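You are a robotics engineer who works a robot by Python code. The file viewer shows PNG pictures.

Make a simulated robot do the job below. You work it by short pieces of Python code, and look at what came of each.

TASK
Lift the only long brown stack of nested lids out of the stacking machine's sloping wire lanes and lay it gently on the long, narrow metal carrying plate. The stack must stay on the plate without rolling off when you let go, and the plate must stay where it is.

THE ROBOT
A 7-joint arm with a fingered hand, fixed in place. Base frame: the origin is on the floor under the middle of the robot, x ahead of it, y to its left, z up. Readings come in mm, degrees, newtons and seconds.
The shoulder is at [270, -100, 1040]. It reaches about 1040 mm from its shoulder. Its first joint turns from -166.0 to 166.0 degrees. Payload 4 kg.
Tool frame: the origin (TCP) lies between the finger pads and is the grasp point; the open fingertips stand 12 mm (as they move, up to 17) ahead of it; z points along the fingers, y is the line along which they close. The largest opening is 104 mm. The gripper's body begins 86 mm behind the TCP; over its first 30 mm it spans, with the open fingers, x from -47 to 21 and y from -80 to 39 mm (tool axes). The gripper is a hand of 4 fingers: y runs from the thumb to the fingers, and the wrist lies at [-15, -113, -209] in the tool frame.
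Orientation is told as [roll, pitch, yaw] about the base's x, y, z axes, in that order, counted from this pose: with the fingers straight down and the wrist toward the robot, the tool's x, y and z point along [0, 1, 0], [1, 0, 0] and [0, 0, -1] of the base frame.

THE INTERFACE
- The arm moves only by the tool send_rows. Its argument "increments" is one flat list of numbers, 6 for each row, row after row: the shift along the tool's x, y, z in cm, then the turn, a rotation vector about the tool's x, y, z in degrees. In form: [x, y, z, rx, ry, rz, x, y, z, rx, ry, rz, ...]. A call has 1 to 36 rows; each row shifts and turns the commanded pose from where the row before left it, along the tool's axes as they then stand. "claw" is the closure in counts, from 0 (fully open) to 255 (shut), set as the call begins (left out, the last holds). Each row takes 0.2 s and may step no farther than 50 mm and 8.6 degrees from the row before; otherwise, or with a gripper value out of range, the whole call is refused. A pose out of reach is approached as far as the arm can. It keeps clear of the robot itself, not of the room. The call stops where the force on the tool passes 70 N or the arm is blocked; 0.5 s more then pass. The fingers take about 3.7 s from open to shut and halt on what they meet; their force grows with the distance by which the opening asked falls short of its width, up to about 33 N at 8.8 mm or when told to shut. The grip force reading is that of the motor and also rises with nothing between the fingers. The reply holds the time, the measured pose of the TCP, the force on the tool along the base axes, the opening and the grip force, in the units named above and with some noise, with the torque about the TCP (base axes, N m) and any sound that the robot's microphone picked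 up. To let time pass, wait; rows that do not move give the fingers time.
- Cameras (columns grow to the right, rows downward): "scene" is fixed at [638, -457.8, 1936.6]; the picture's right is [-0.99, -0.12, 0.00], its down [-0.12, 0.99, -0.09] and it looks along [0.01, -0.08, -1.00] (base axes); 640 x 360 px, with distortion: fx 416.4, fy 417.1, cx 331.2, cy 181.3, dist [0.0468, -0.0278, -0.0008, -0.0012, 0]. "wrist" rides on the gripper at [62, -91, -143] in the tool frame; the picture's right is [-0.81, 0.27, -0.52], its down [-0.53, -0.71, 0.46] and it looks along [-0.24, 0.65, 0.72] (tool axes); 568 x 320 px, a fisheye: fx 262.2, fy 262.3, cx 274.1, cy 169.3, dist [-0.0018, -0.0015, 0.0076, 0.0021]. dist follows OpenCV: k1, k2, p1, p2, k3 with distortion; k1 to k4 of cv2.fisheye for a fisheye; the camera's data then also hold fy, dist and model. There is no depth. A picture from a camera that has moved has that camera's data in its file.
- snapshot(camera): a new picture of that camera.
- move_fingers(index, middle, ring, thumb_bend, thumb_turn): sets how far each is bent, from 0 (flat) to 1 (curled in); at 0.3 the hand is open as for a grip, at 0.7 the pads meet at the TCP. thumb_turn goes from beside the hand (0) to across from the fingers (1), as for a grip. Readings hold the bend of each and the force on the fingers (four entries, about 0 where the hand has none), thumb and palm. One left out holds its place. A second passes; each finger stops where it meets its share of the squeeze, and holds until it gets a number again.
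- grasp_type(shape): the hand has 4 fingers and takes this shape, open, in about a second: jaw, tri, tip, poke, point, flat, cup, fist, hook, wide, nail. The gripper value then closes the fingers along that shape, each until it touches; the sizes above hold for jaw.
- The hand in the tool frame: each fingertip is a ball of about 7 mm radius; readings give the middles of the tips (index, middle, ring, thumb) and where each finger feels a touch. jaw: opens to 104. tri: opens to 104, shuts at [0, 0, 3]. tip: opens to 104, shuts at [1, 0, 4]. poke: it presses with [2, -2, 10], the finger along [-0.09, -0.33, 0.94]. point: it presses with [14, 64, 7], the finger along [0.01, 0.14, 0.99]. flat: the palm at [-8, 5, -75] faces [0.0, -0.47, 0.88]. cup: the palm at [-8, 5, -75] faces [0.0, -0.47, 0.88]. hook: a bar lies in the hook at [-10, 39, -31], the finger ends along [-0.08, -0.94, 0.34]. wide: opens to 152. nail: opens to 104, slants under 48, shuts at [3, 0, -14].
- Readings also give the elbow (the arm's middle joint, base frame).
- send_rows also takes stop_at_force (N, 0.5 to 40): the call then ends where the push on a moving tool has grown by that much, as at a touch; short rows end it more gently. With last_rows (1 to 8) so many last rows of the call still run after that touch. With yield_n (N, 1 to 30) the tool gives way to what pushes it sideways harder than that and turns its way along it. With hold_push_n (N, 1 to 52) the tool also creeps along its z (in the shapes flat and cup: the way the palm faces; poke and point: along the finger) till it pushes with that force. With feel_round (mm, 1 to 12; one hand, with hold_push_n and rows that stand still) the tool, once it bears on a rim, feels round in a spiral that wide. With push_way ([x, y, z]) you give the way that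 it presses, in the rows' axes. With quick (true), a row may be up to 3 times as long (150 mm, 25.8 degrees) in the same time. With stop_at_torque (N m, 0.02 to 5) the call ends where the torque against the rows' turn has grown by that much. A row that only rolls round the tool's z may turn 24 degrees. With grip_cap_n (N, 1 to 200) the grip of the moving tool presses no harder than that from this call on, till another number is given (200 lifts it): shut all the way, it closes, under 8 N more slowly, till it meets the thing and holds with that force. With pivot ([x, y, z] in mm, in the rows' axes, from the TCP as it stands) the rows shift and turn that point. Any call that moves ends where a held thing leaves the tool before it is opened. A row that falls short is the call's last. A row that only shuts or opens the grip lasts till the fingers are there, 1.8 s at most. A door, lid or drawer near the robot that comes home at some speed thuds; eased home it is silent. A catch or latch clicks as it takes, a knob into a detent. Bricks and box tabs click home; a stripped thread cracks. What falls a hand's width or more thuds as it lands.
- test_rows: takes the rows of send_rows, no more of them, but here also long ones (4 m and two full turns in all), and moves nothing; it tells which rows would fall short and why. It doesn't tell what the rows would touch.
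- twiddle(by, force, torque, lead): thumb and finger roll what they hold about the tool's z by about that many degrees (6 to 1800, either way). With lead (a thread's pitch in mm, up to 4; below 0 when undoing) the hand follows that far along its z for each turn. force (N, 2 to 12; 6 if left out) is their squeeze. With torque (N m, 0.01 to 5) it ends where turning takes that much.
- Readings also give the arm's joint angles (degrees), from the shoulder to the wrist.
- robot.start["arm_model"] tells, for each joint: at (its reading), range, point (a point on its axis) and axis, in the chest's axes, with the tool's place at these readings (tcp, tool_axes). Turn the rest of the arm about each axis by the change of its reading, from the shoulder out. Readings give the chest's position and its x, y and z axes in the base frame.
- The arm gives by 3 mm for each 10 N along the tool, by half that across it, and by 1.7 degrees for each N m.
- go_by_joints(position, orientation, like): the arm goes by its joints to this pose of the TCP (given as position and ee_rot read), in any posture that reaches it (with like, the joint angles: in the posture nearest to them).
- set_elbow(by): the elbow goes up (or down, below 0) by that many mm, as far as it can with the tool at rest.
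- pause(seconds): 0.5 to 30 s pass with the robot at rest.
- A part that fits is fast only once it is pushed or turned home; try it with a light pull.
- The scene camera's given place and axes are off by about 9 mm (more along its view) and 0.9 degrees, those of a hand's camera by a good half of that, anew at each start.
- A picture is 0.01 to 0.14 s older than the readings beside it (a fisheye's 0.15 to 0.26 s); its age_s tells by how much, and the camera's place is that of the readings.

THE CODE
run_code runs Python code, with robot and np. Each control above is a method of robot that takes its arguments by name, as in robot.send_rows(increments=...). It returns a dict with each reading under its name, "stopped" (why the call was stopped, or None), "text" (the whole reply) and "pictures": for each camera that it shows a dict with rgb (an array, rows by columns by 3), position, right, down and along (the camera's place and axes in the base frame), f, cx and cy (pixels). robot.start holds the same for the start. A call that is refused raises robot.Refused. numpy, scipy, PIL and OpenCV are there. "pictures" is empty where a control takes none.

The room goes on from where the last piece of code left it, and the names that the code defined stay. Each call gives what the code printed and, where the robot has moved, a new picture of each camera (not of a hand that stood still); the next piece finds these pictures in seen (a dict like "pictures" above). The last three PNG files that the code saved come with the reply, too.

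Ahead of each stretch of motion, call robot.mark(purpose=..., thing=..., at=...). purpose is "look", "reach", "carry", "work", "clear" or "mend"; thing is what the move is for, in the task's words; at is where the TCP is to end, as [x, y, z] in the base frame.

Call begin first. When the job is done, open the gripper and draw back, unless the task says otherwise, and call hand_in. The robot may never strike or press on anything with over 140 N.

Request:
begin()

```text
The code runs in /workdir/runs/start0.
time_s: 0.0
position: [708.5, -207.3, 931.3]
ee_rot: [0.1, 0.1, 0.1]
ft_force: [-0.1, -0.4, 0.0]
moment: [0.01, -0.02, 0.02]
finger_gap: 103.6
finger_force: 0.1
shape: jaw
bend: [0.3, 0.3, 0.3, 0.3, 0.97]
finger forces: [0.0, 0.1, 0.0, 0.1, 0.0, 0.1]
fingertips: [[6.0, 58.3, 3.0], [-11.5, 58.7, 3.9], [-27.7, 58.9, -0.1], [-0.1, -58.6, 1.8]]
joint angles: [19.7, 11.3, -0.9, 138.7, -67.5, -13.4, 50.3]
elbow: [383.1, -143.7, 1448.4]
chest position: [270.9, -2.3, 1038.6]
chest axes: [[1.0, -0.0002, -0.0016], [0.0002, 1.0, 0.0011], [0.0016, -0.0011, 1.0]]
at 0 s; pictures: scene, wrist
```

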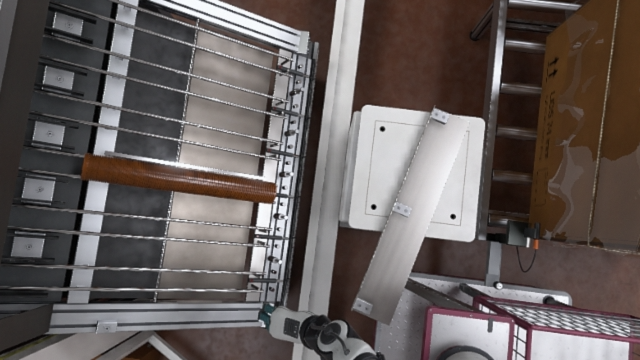

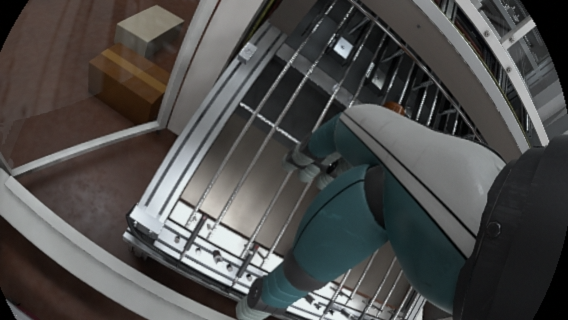

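```python
from PIL import Image
import cv2, json
s=robot.start
print([k for k in s])
for c,p in s['pictures'].items():
    print(c,{k:v for k,v in p.items() if k!='rgb'})
print(s['arm_model'])
sc=s['pictures']['scene']['rgb']; wr=s['pictures']['wrist']['rgb']
Image.fromarray(sc).resize((1920,1080),Image.LANCZOS).save('a.png')
Image.fromarray(wr).resize((1704,960),Image.LANCZOS).save('b.png')
```

```text
['stopped', 'text', 'time_s', 'position', 'ee_rot', 'ft_force', 'moment', 'finger_gap', 'finger_force', 'shape', 'bend', 'finger forces', 'fingertips', 'joint angles', 'elbow', 'chest position', 'chest axes', 'pictures', 'arm_model']
scene {'position': array([ 638. , -457.8, 1936.6]), 'right': array([-0.9924, -0.1233,  0.    ]), 'down': array([-0.1228,  0.9887, -0.0854]), 'along': array([ 0.0105, -0.0848, -0.9963]), 'f': 416.4, 'cx': 331.2, 'cy': 181.3, 'fy': 417.1, 'dist': array([ 0.0468, -0.0278, -0.0008, -0.0012,  0.    ]), 'model': 'radial', 'age_s': 0.095}
wrist {'position': array([ 616.4, -145.8, 1074.3]), 'right': array([ 0.2753, -0.8114,  0.5156]), 'down': array([-0.7139, -0.5318, -0.4556]), 'along': array([ 0.6439, -0.2426, -0.7256]), 'f': 262.2, 'cx': 274.1, 'cy': 169.3, 'fy': 262.3, 'dist': array([-0.0018, -0.0015,  0.0076,  0.0021]), 'model': 'fisheye', 'age_s': 0.239}
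{'at': [19.73, 11.25, -0.87, 138.7, -67.46, -13.39, 50.32], 'range': [[-164.0, 164.0], [-84.0, 118.0], [-147.0, 147.0], [2.0, 147.0], [-164.0, 164.0], [-115.0, 115.0], [-172.0, 172.0]], 'point': [[-1.4, -99.0, -142.8], [-1.7, -98.9, 1.2], [21.5, -107.1, 126.0], [112.3, -140.2, 409.5], [201.2, -173.9, 325.6], [321.2, -219.8, 104.5], [363.4, -219.8, 48.7]], 'axis': [[0.0016, -0.0011, -1.0], [0.3376, 0.9413, -0.0005], [0.1821, -0.0648, 0.9811], [0.3515, 0.9362, -0.0034], [0.4692, -0.1793, -0.8647], [-0.6135, 0.6381, -0.4652], [0.6036, -0.0011, -0.7973]], 'slides': [False, False, False, False, False, False, False], 'tcp': [435.1, -205.0, -104.5], 'tool_axes': [[0.0003, 1.0, -0.0011], [1.0, -0.0003, 0.0022], [0.0022, -0.0011, -1.0]]}
at 0 s; pictures: a.png, b.png
```

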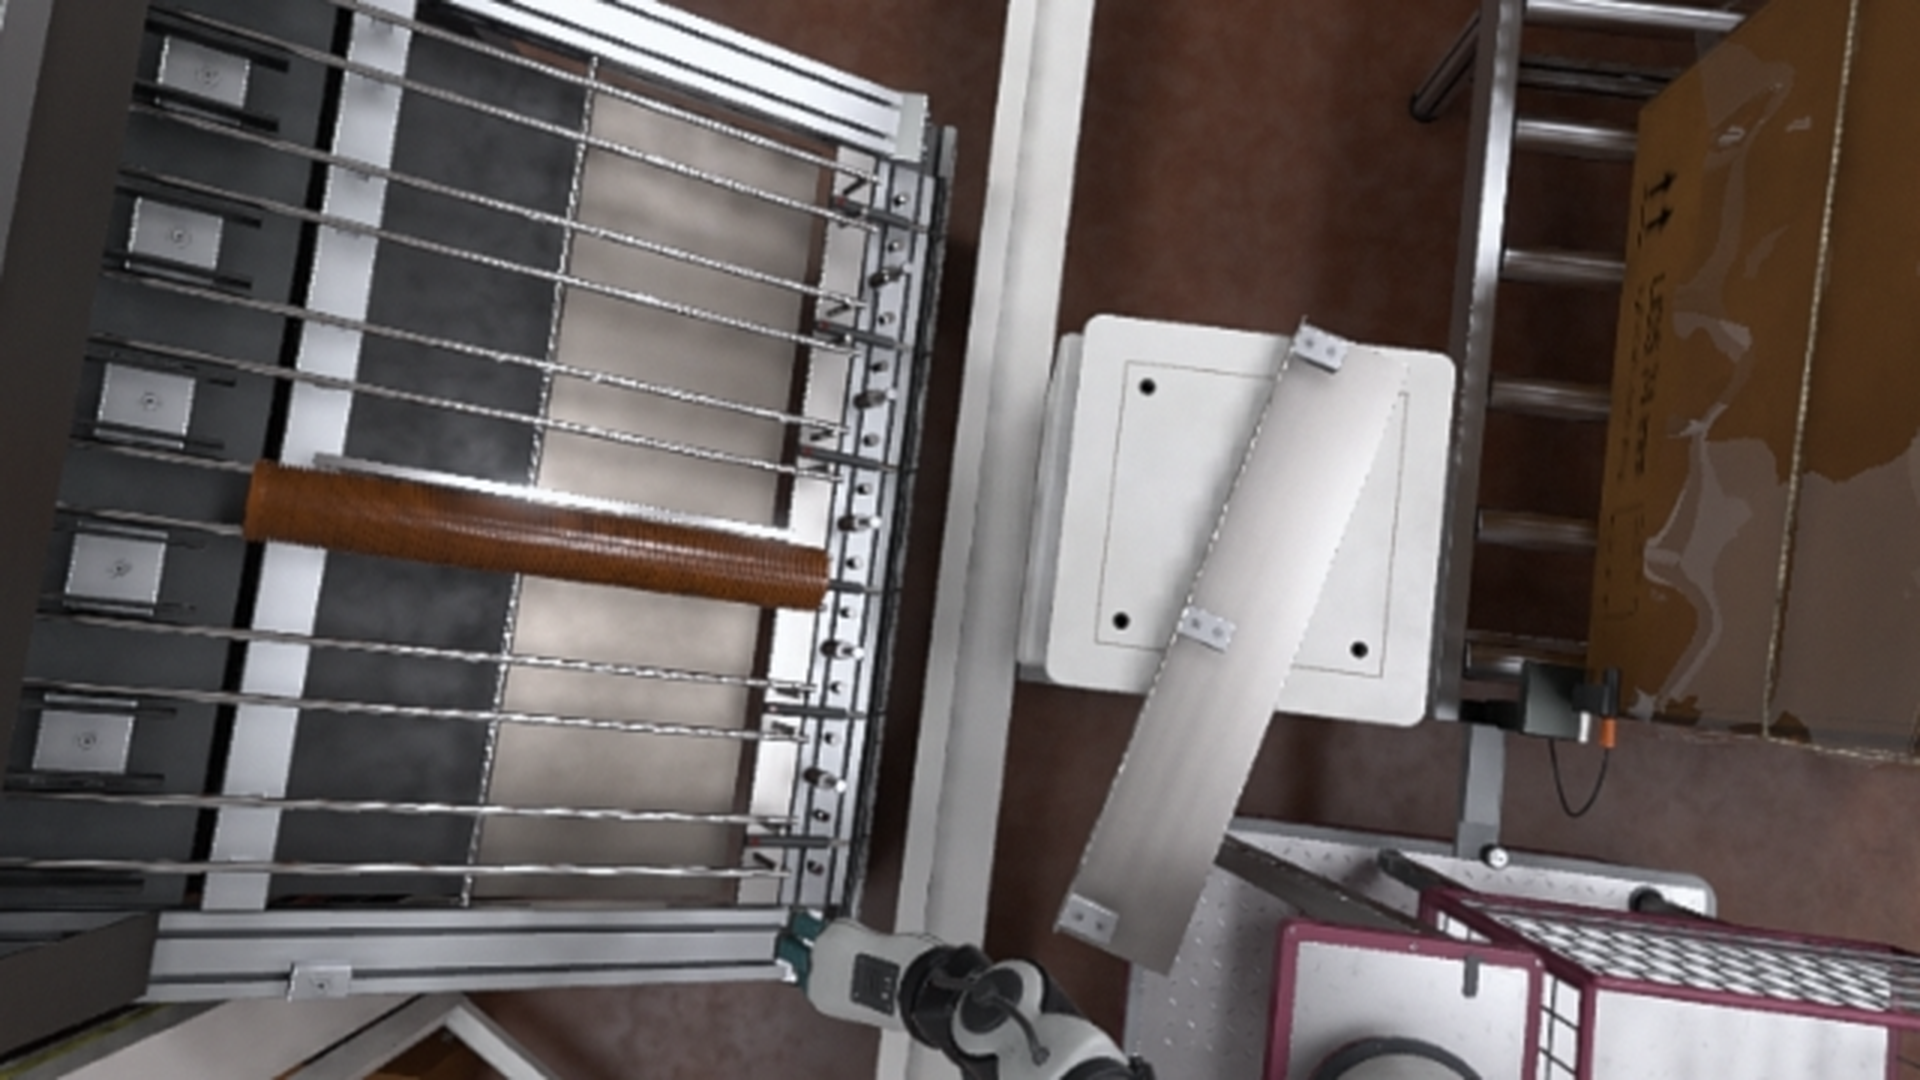

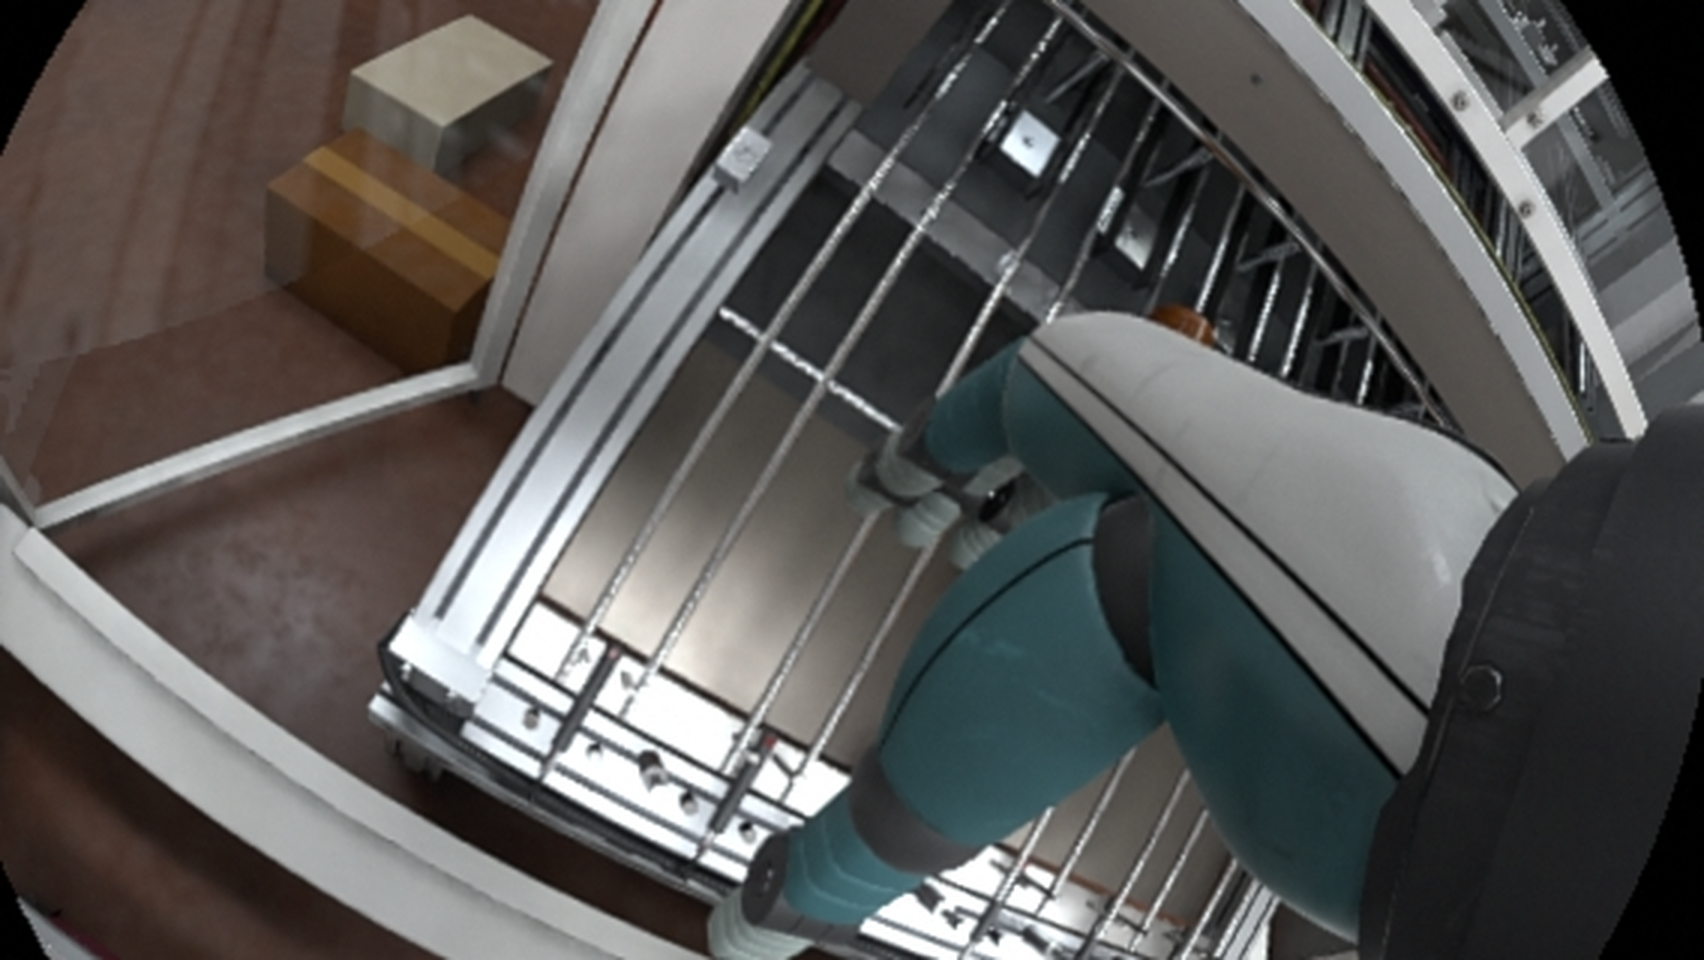

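```python
def avg(cam,n=8):
    L=[]
    for i in range(n):
        r=robot.snapshot(camera=cam); p=r['pictures'][cam]; L.append(p['rgb'].astype(float))
    p=dict(p); p['rgb']=np.clip(np.mean(L,0),0,255).astype(np.uint8); return p
S0=avg('scene'); W0=avg('wrist')
def crop(p,box,k,name,grid=True):
    from PIL import ImageDraw
    im=Image.fromarray(p['rgb']).crop(box); im=im.resize((im.width*k,im.height*k),Image.BICUBIC)
    if grid:
        d=ImageDraw.Draw(im)
        for x in range((box[0]//10+1)*10,box[2],10):
            X=(x-box[0]+.5)*k; d.line([X,0,X,8],fill=(255,255,0)); d.text((X+2,8),str(x),fill=(255,255,0))
        for y in range((box[1]//10+1)*10,box[3],10):
            Y=(y-box[1]+.5)*k; d.line([0,Y,8,Y],fill=(255,255,0)); d.text((10,Y-5),str(y),fill=(255,255,0))
    im.save(name); return im
crop(S0,(60,120,320,240),7,'a.png'); crop(S0,(330,90,500,340),6,'b.png'); crop(S0,(180,180,340,350),8,'c.png')
```

```text
at 0 s; pictures: a.png, b.png, c.png
```

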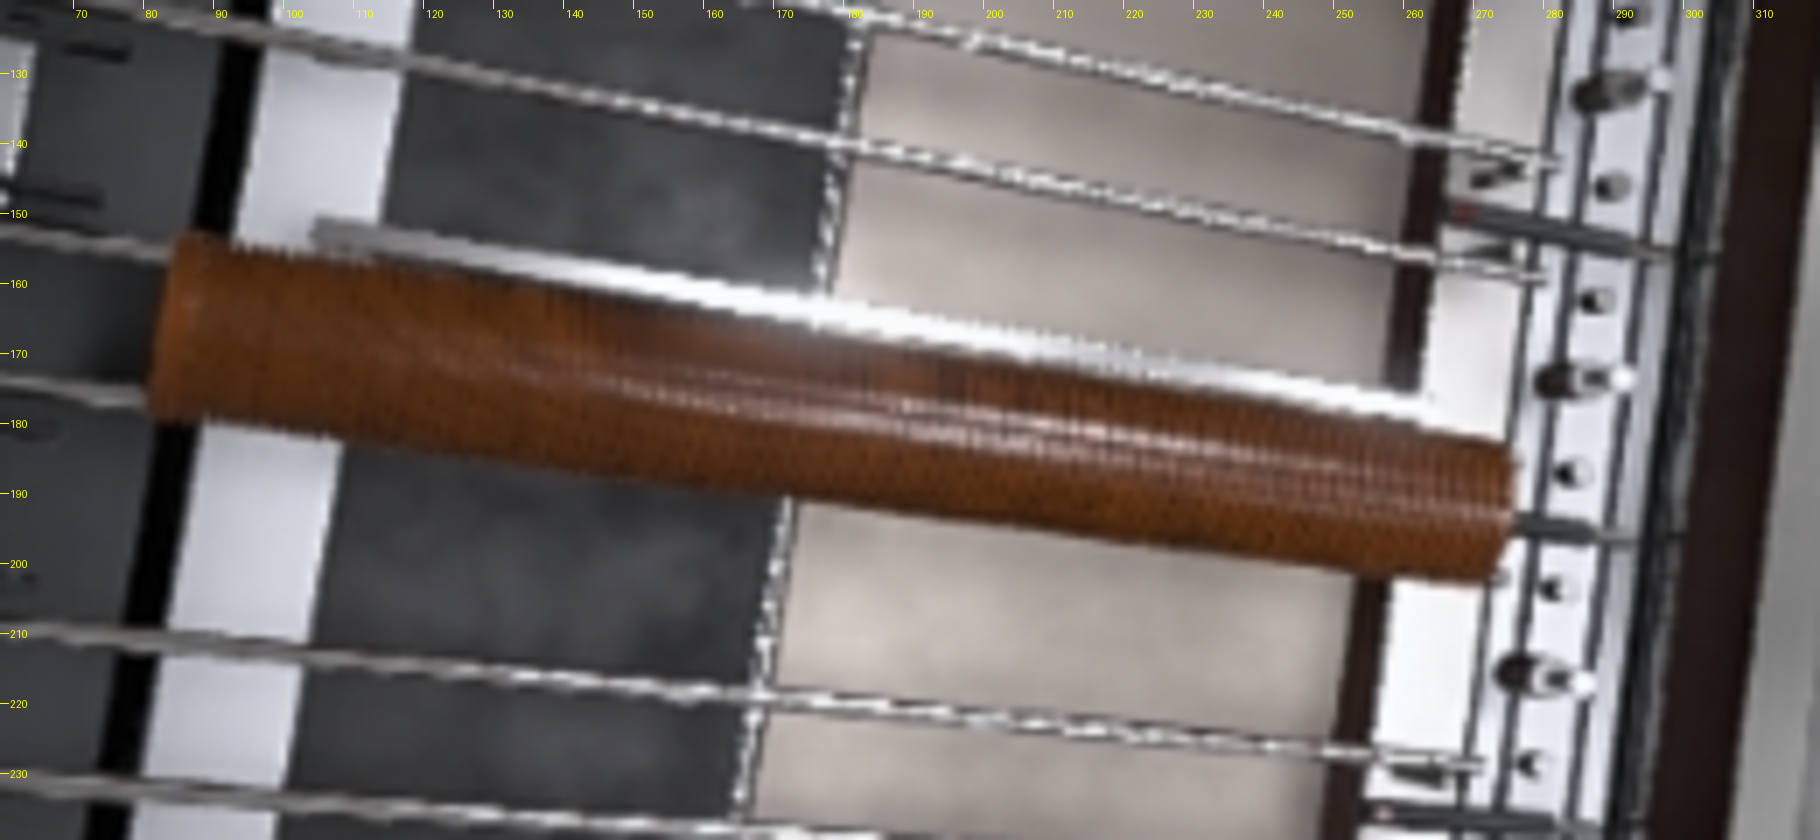

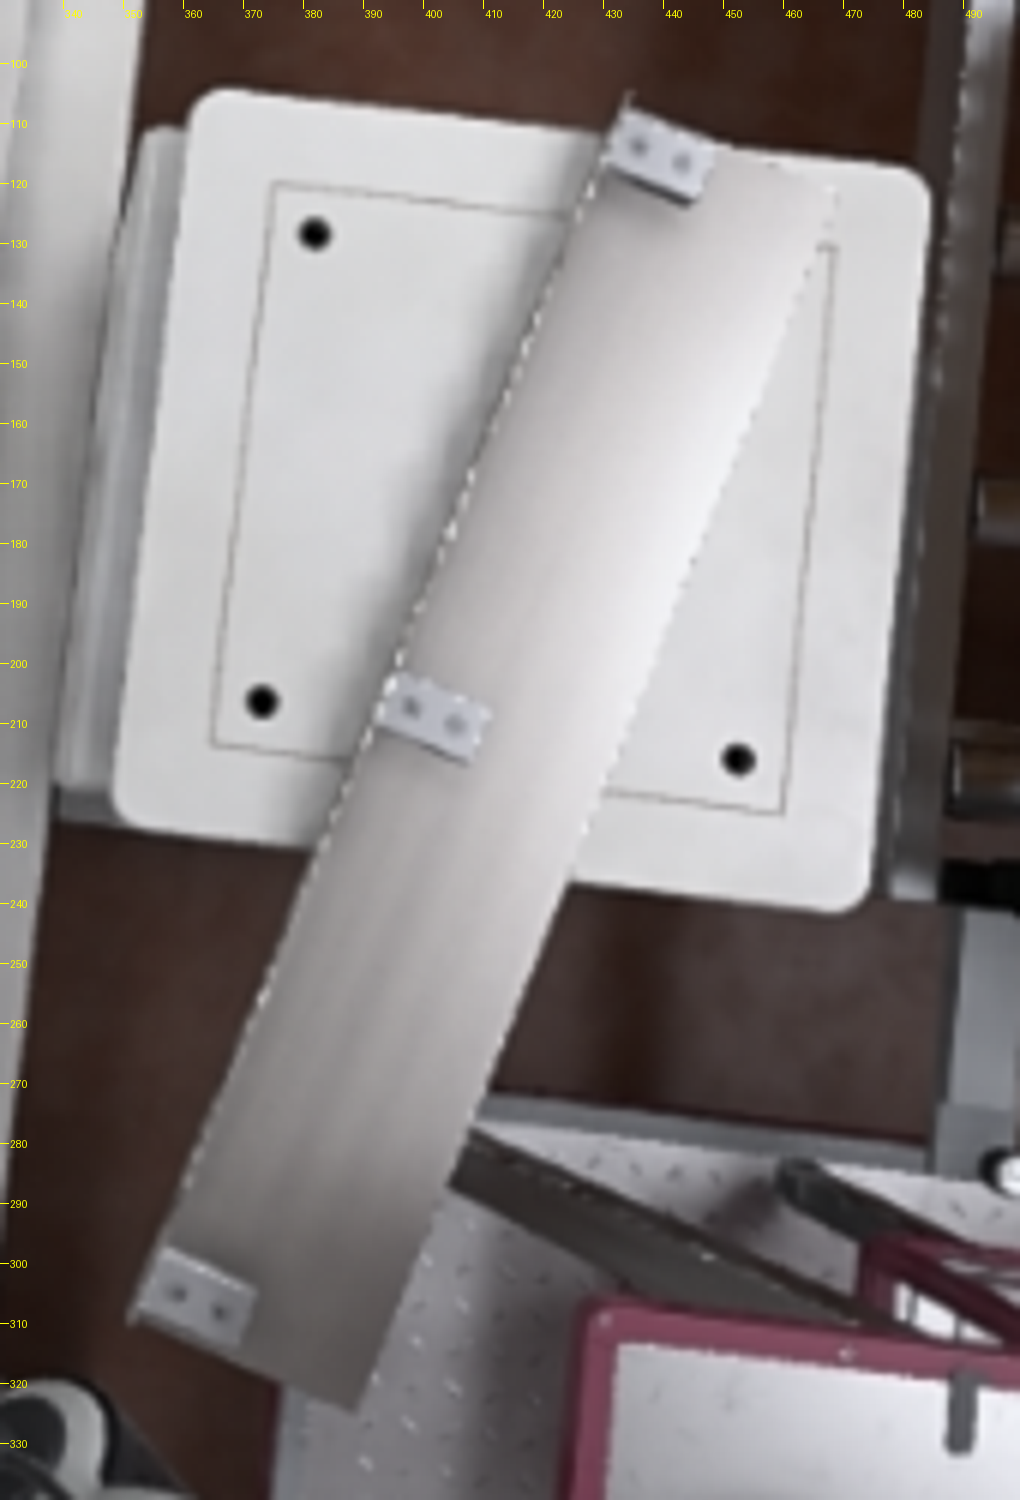

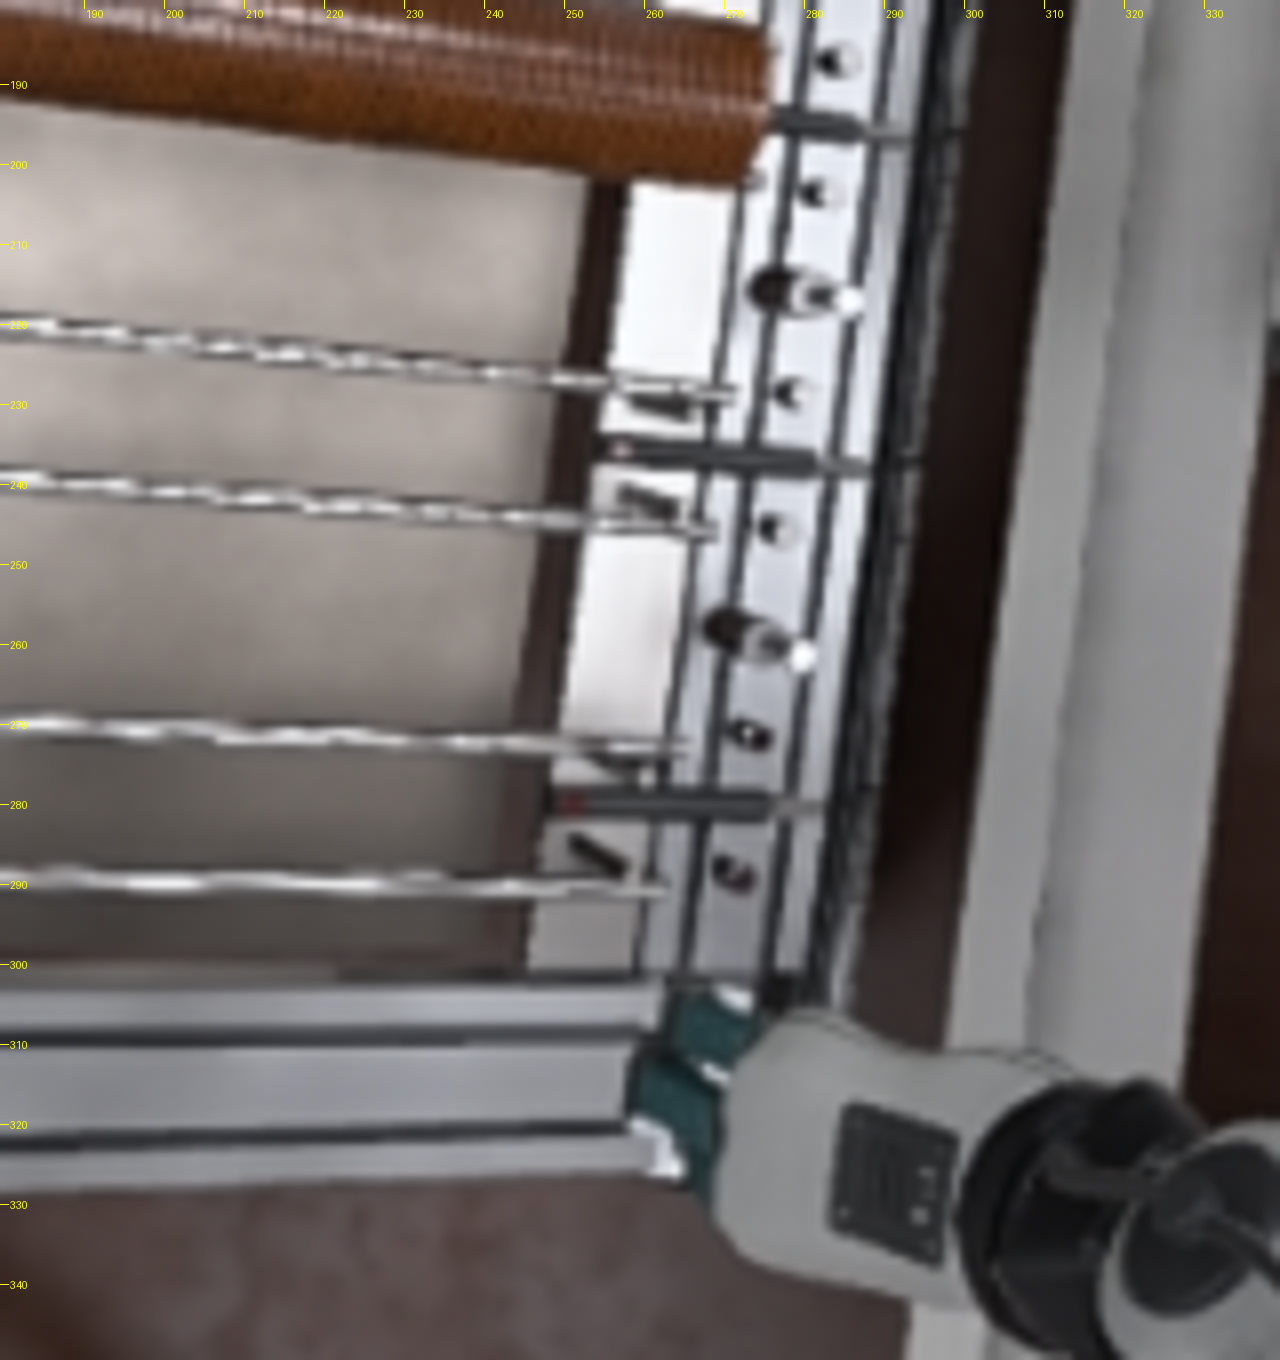

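```python
crop(W0,(110,170,310,320),8,'a.png'); crop(W0,(220,0,470,150),7,'b.png'); crop(S0,(0,150,200,350),6,'c.png')
```

```text
at 0 s; pictures: a.png, b.png, c.png
```

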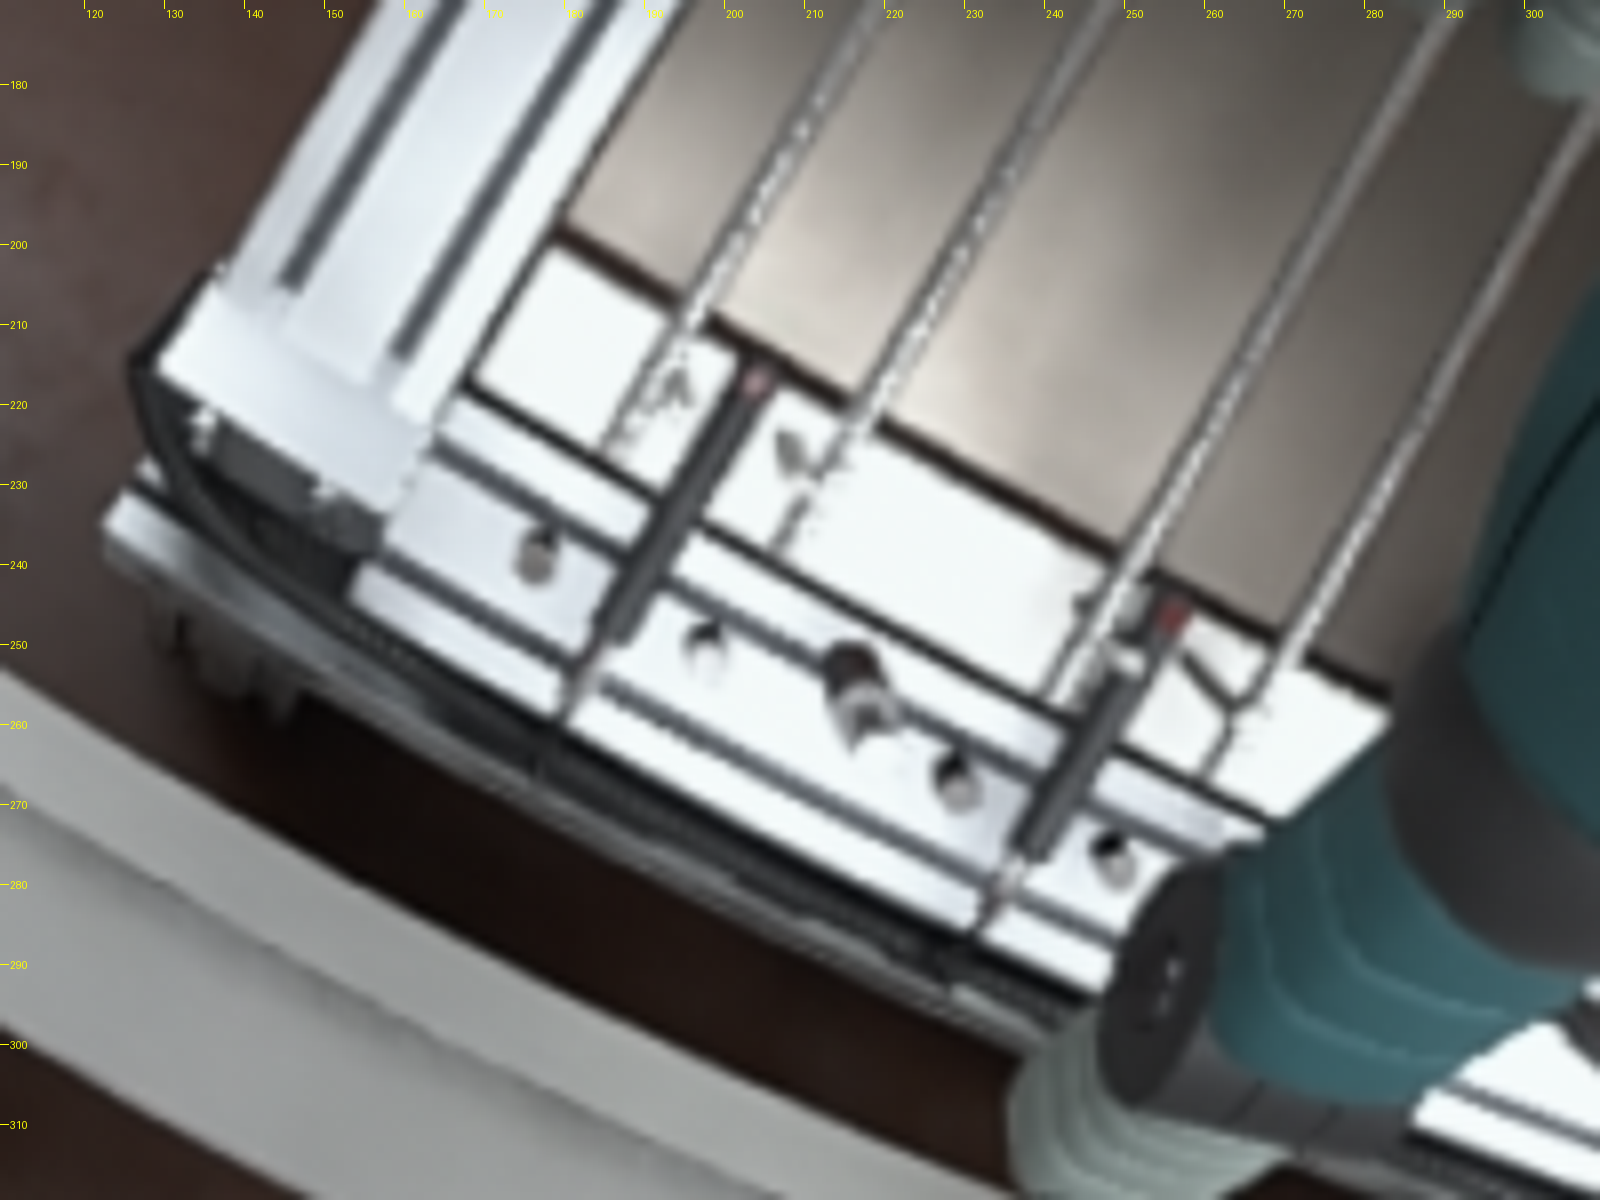

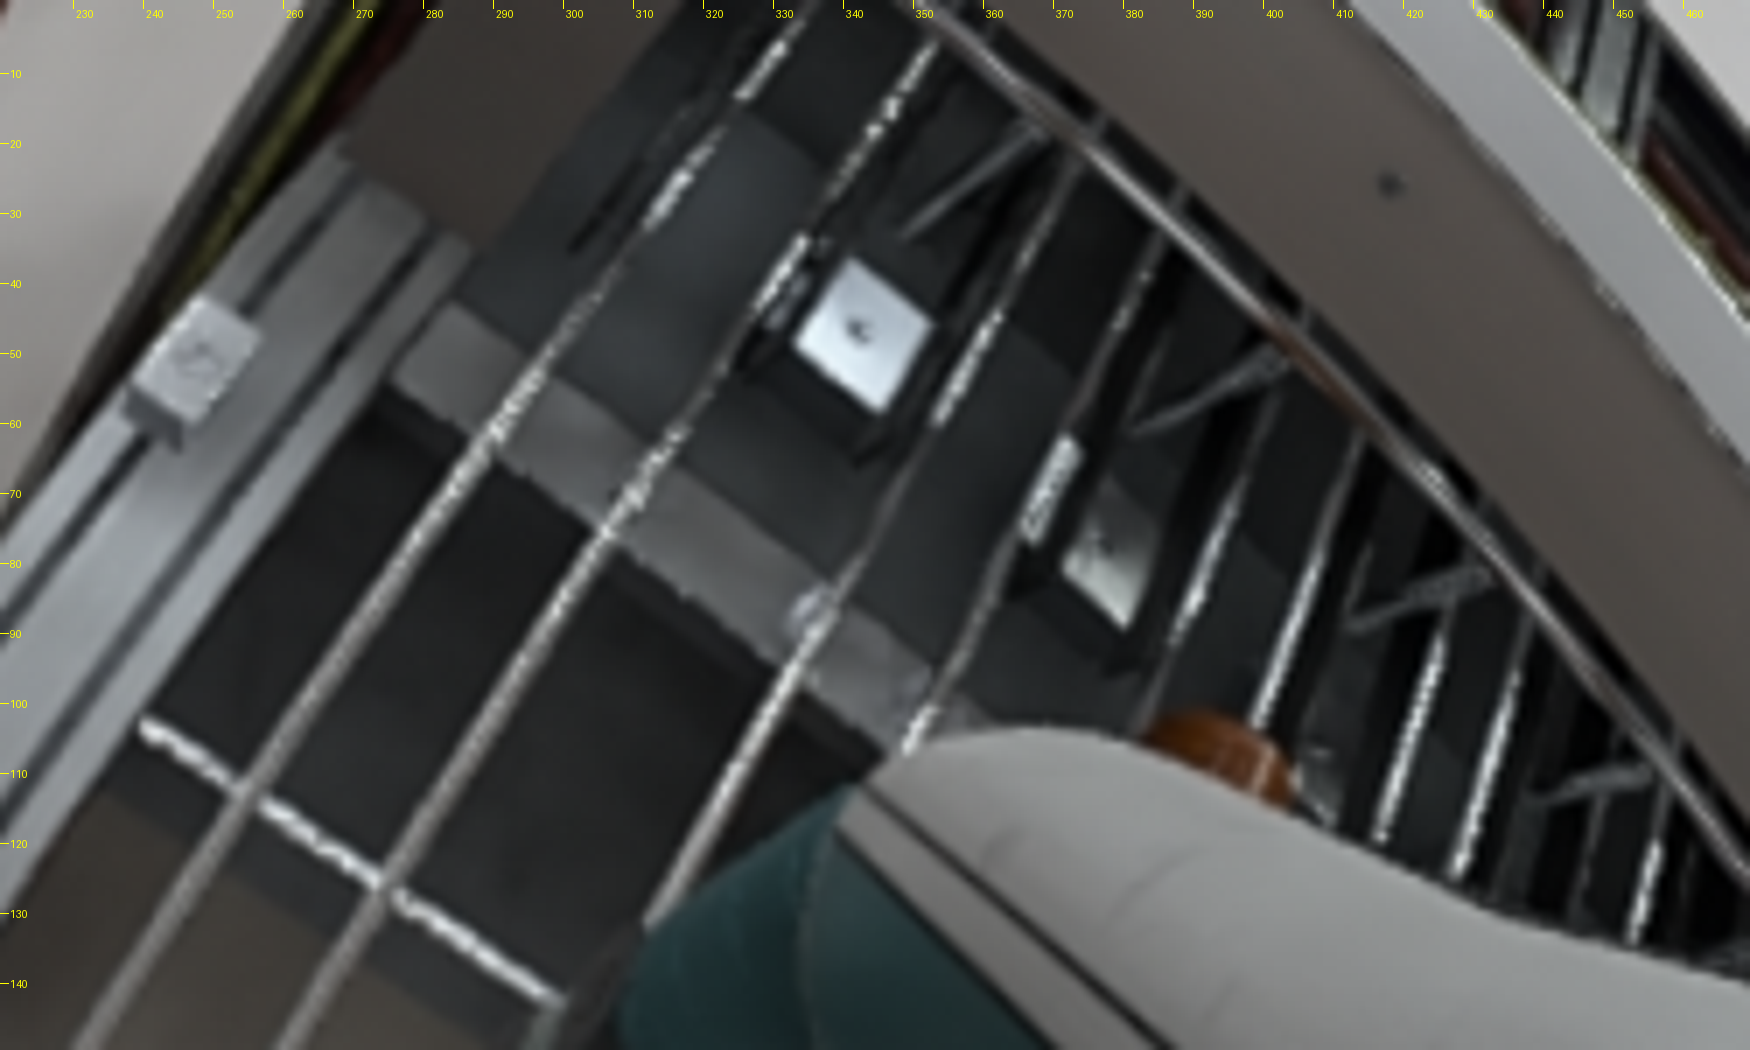

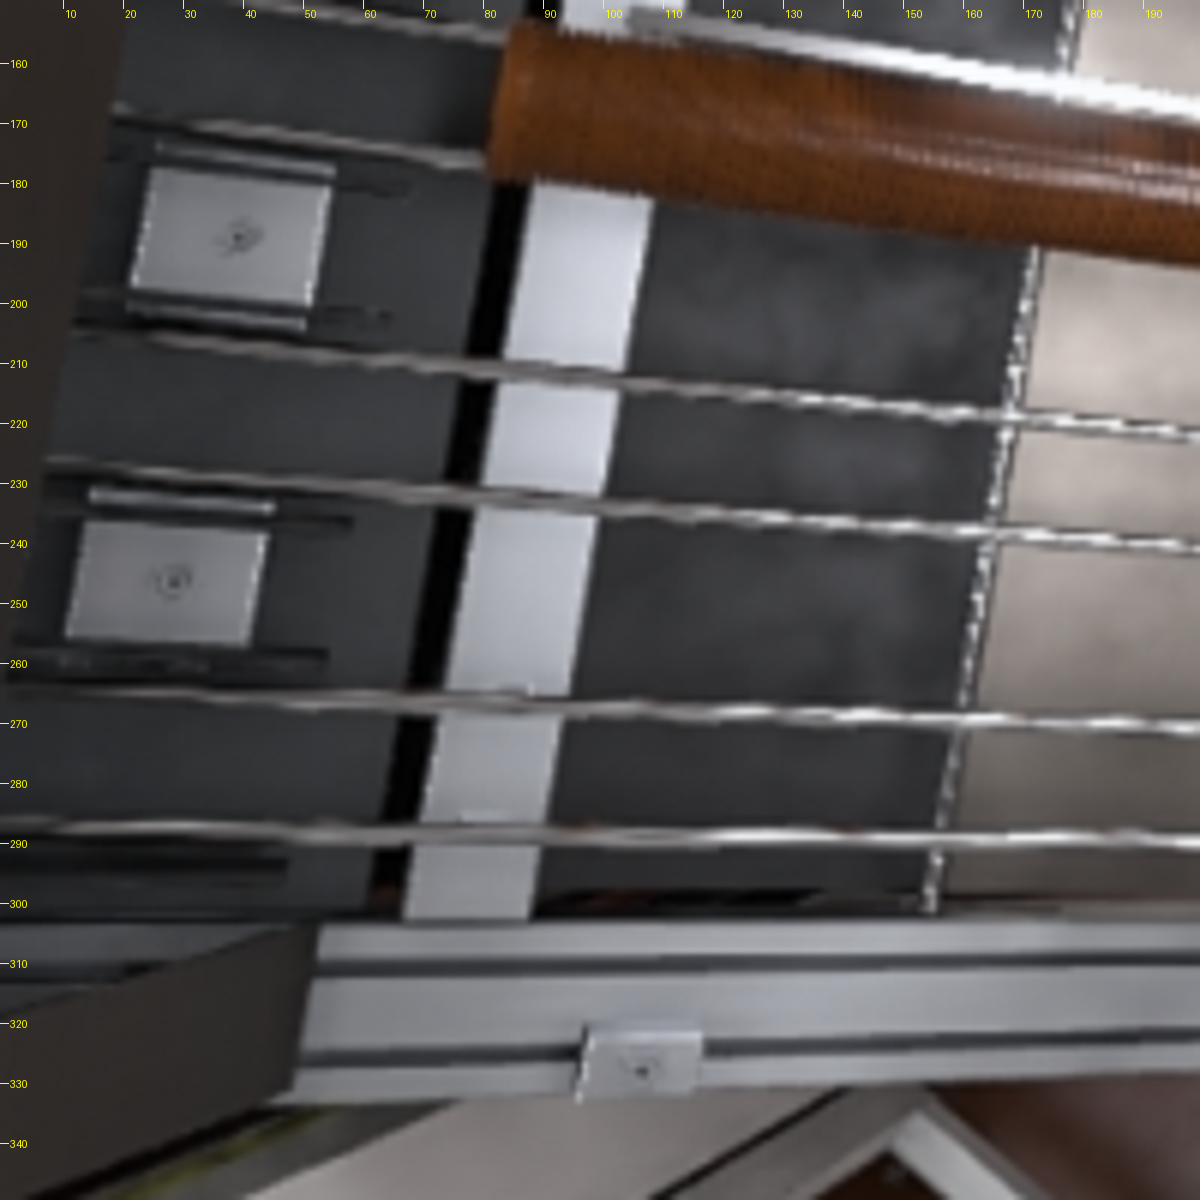

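```python
from scipy.spatial.transform import Rotation as Rot
from scipy.optimize import least_squares
np.set_printoptions(precision=2,suppress=True,linewidth=150)
def KD(p): return np.array([[p['f'],0,p['cx']],[0,p.get('fy',p['f']),p['cy']],[0,0,1.]]), np.array(p['dist'],float)
def RC(p): return np.array([p['right'],p['down'],p['along']],float).T
def ray(p,uv):
    K,D=KD(p); u=np.array(uv,float).reshape(-1,1,2)
    if p['model']=='fisheye':
        xy=(u.reshape(-1,2)-[p['cx'],p['cy']])/[K[0,0],K[1,1]]; td=np.linalg.norm(xy,axis=1); t=td.copy()
        for i in range(30):
            f=t*(1+D[0]*t**2+D[1]*t**4+D[2]*t**6+D[3]*t**8)-td
            t-=f/(1+3*D[0]*t**2+5*D[1]*t**4+7*D[2]*t**6+9*D[3]*t**8)
        d=np.c_[xy/np.maximum(td,1e-9)[:,None]*np.sin(t)[:,None],np.cos(t)]
    else:
        xy=cv2.undistortPoints(u,K,D).reshape(-1,2); d=np.c_[xy,np.ones(len(xy))]
    d=d@RC(p).T; d/=np.linalg.norm(d,axis=1)[:,None]
    return d[0] if np.ndim(uv)==1 else d
def proj(p,X):
    K,D=KD(p); Xc=(np.array(X,float).reshape(-1,3)-p['position'])@np.linalg.inv(RC(p)).T
    if p['model']=='fisheye':
        r=np.linalg.norm(Xc[:,:2],axis=1); t=np.arctan2(r,Xc[:,2]); td=t*(1+D[0]*t**2+D[1]*t**4+D[2]*t**6+D[3]*t**8)
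        uv=Xc[:,:2]/np.maximum(r,1e-9)[:,None]*td[:,None]*[K[0,0],K[1,1]]+[p['cx'],p['cy']]
    else: uv=cv2.projectPoints(Xc,np.zeros(3),np.zeros(3),K,D)[0].reshape(-1,2)
    return uv[0] if np.ndim(X)==1 else uv
def tri(*obs):
    A=np.zeros((3,3));b=np.zeros(3)
    for p,uv in obs:
        d=ray(p,uv);M=np.eye(3)-np.outer(d,d);A+=M;b+=M@p['position']
    X=np.linalg.solve(A,b)
    return X,[round(float(np.linalg.norm(np.cross(X-p['position'],ray(p,uv)))),1) for p,uv in obs]
def atz(p,uv,z):
    d=ray(p,uv);return p['position']+d*(z-p['position'][2])/d[2]
M0={'led1':((251,280),(204,217.2)),'led2':((257,235.6),(256.2,246.3)),
'tab':((106.3,327.6),(247.8,50.8)),'blk1':((28.3,246.3),(342.2,46.5)),'blk2':((39.3,189),(377,77)),
'w1end':((263,290.8),(184.5,227)),'w2end':((265.7,273),(206.3,239)),'w3end':((269.2,246),(239.7,258)),'w4end':((271.5,228.8),(260,267.5)),
'sens1b':((275.5,280.2),(185.7,249)),'sens2b':((281.3,237.2),(238,276.3)),
'pin1top':((272.5,289.4),(176.3,240.3)),'pin3':((277.5,245.8),(229.5,268.8)),'pin4':((279.8,228.6),(249.2,278.5)),
}
for k,(a,b) in M0.items(): print(k,*tri((S0,a),(W0,b)))
```

```text
led1 [ 879.66 -215.94  497.02] [2.2, 2.2]
led2 [ 879.43 -365.74  499.94] [2.7, 2.7]
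tab [1224.43  -77.85  721.6 ] [2.2, 2.2]
blk1 [1405.25 -289.04  829.06] [1.2, 1.2]
blk2 [1404.93 -438.36  828.62] [1.1, 1.1]
w1end [ 834.16 -185.36  494.04] [3.0, 3.0]
w2end [ 833.88 -244.29  495.84] [1.9, 1.9]
w3end [ 832.5  -336.31  498.28] [3.8, 3.8]
w4end [ 833.11 -394.48  499.56] [3.1, 3.1]
sens1b [ 802.56 -216.79  446.28] [2.5, 2.5]
sens2b [ 802.04 -366.93  448.79] [2.7, 2.7]
pin1top [ 807.77 -185.93  453.89] [2.6, 2.6]
pin3 [ 809.73 -336.5   453.58] [3.8, 3.8]
pin4 [ 810.13 -396.65  451.23] [3.7, 3.7]
at 0 s; pictures: none, as the robot has not moved
```

```python
def plane(p,pts):
    d=ray(p,pts); n=np.linalg.svd(d)[2][-1]; return n,n@p['position']
def line2(pa,A,pb,B):
    n1,c1=plane(pa,A);n2,c2=plane(pb,B);d=np.cross(n1,n2);ang=np.degrees(np.arcsin(np.linalg.norm(d)));d/=np.linalg.norm(d)
    if d[0]<0:d=-d
    P=np.linalg.solve([n1,n2,[1,0,0]],[c1,c2,1000]);return P,d,ang
Ws=[[(0,286.8),(80,288.6),(150,289),(200,289.8),(262,290.8)],[(20,264.8),(100,267.4),(200,270.6),(265,273)],[(10,226.4),(100,233.4),(200,241),(269,246)],[(30,206),(100,212.6),(200,222.2),(271,228.8)]]
Ww=[[(329.5,7),(289,63),(255,112.5),(231.5,149),(184.5,227)],[(351,8),(310,70),(274.3,126.5),(260.5,149),(206.3,239)],[(369,30),(356,56),(335,92),(313,130),(239.7,258)],[(381,42),(349.5,105),(300,196),(260,267.5)]]
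for a,b in zip(Ws,Ww): print(line2(S0,a,W0,b))
for nm,p,Wl in (('s',S0,Ws),('w',W0,Ww)):
    N=np.array([plane(p,a)[0] for a in Wl]+([plane(S0,[(50,120),(179,139.8),(279,159)])[0]] if 0 else []));d=np.linalg.svd(N)[2][-1];print(nm,d,np.degrees(np.arctan(d[2]/d[0])))
im=S0['rgb'].astype(float)
br=(im[...,0]-im[...,2])/(im.sum(2)+10)
for x in list(range(86,275,12)):
    col=br[140:215,x]; idx=np.where(col>0.17)[0]+140; print(x,idx.min(),idx.max())
```

```text
(array([1000.  , -186.29,  607.83]), array([0.86, 0.  , 0.51]), np.float64(15.435699099301504))
(array([1000.  , -244.17,  605.15]), array([0.85, 0.  , 0.52]), np.float64(18.50193140829522))
(array([1000. , -335.3,  607.4]), array([ 0.86, -0.  ,  0.51]), np.float64(22.83616717174246))
(array([1000.  , -392.68,  604.08]), array([0.86, 0.  , 0.51]), np.float64(25.200840735322522))
s [0.86 0.   0.51] 30.750471084131206
w [-0.86  0.   -0.51] 30.585693353862265
86 154 181
98 156 179
110 158 182
122 159 184
134 161 185
146 163 187
158 167 188
170 172 190
182 182 191
194 172 193
206 173 194
218 175 196
230 177 197
242 179 199
254 182 209
266 183 202
at 0 s; pictures: none, as the robot has not moved
```

```python
top=[(86,153.0),(96,154.7),(103,155.8),(266,181.8),(272,182.6)]
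bot=[(90,179.6),(104,181.4),(130,185),(175,190.9),(200,194.1),(230,197.8),(262,202.1),(270,203)]
n1,c1=plane(S0,top);n2,c2=plane(S0,bot)
d=np.cross(n1,n2);d/=np.linalg.norm(d);print(d,n1,n2)
al=np.radians(30.7);ax=np.array([np.cos(al),0,np.sin(al)]);nr=np.array([-np.sin(al),0,np.cos(al)])
def dist_line(p,uv,P,a):
    dd=ray(p,uv);n=np.cross(dd,a);n/=np.linalg.norm(n,axis=1)[:,None];return n@(P-p['position'])
for h in (10,20,30):
    def f(v):
        P=np.array([1000,v[0],605])+h*nr; a=ax+[0,v[2],0]
        return np.r_[np.abs(dist_line(S0,top,P,a))-v[1],np.abs(dist_line(S0,bot,P,a))-v[1]]
    r=least_squares(f,[-516,35,0]);print(h,r.x,r.fun)
def onplane(p,uv,P,n):
    d=ray(p,uv);return p['position']+d*((P-p['position'])@n)/(d@n)
Pw=np.array([1000,-516,605.])
for nm,uv in dict(w5=(40,170.8),w5b=(78,176.2),w6=(60,152.2),w6b=(80,155.7),w7=(179,139.8),w7e=(279,159),w8e=(282,142.8),w4=(200,222.2),w3=(200,241)).items(): print(nm,onplane(S0,uv,Pw,nr))
for nm,uv,h in [('hi a',(85.5,153),20),('hi b',(81,179),20),('hi top',(82,166),56),('lo a',(275.5,183),20),('lo b',(272.5,203),20),('lo top',(276,193),56),('strip0',(104.5,153),20),('strip1',(264,178.5),20),('strip0',(104.5,153),50),('strip1',(264,178.5),50)]:
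    X=onplane(S0,uv,Pw+h*nr,nr);print(nm,X,(X-Pw)@ax)
crop(S0,(70,135,150,195),18,'a.png');crop(S0,(230,160,310,220),18,'b.png');crop(W0,(260,220,460,320),8,'c.png')
```

```text
[0.85 0.   0.53] [-0.03 -1.    0.06] [-0.01 -1.    0.01]
10 [-513.46   34.72    0.  ] [ 0.29 -0.01  0.02 -0.4   0.1  -0.15 -0.22  0.37  0.5   0.33 -0.35  0.01 -0.49]
20 [-513.04   34.46    0.  ] [ 0.29 -0.01  0.02 -0.4   0.1  -0.15 -0.22  0.37  0.5   0.33 -0.34  0.01 -0.49]
30 [-512.62   34.2     0.  ] [ 0.28 -0.01  0.02 -0.4   0.1  -0.15 -0.22  0.36  0.49  0.33 -0.34  0.01 -0.48]
w5 [1401.96 -484.43  843.67]
w5b [1329.81 -483.59  800.83]
w6 [1371.9  -540.11  825.82]
w6b [1332.98 -539.11  802.71]
w7 [1125.02 -632.99  679.23]
w7e [ 841.14 -633.42  510.68]
w8e [ 838.56 -690.84  509.14]
w4 [1040.68 -392.27  629.15]
w3 [1033.2  -334.71  624.71]
hi a [1312.94 -547.31  814.07] 375.8162335557047
hi b [1312.75 -476.87  813.96] 375.59937849756767
hi top [1296.63 -510.04  846.25] 378.23065178070885
lo a [ 838.85 -548.37  532.58] -175.53925039851345
lo b [ 839.69 -480.32  533.07] -174.56401708074188
lo top [ 827.75 -513.66  567.85] -167.08016455766506
strip0 [1275.68 -555.52  791.95] 332.4879309987429
strip1 [ 875.63 -557.11  554.42] -132.7628393133592
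strip0 [1261.07 -553.28  818.16] 333.31442232491344
strip1 [ 870.19 -554.84  586.07] -121.2800892909369
at 0 s; pictures: a.png, b.png, c.png
```

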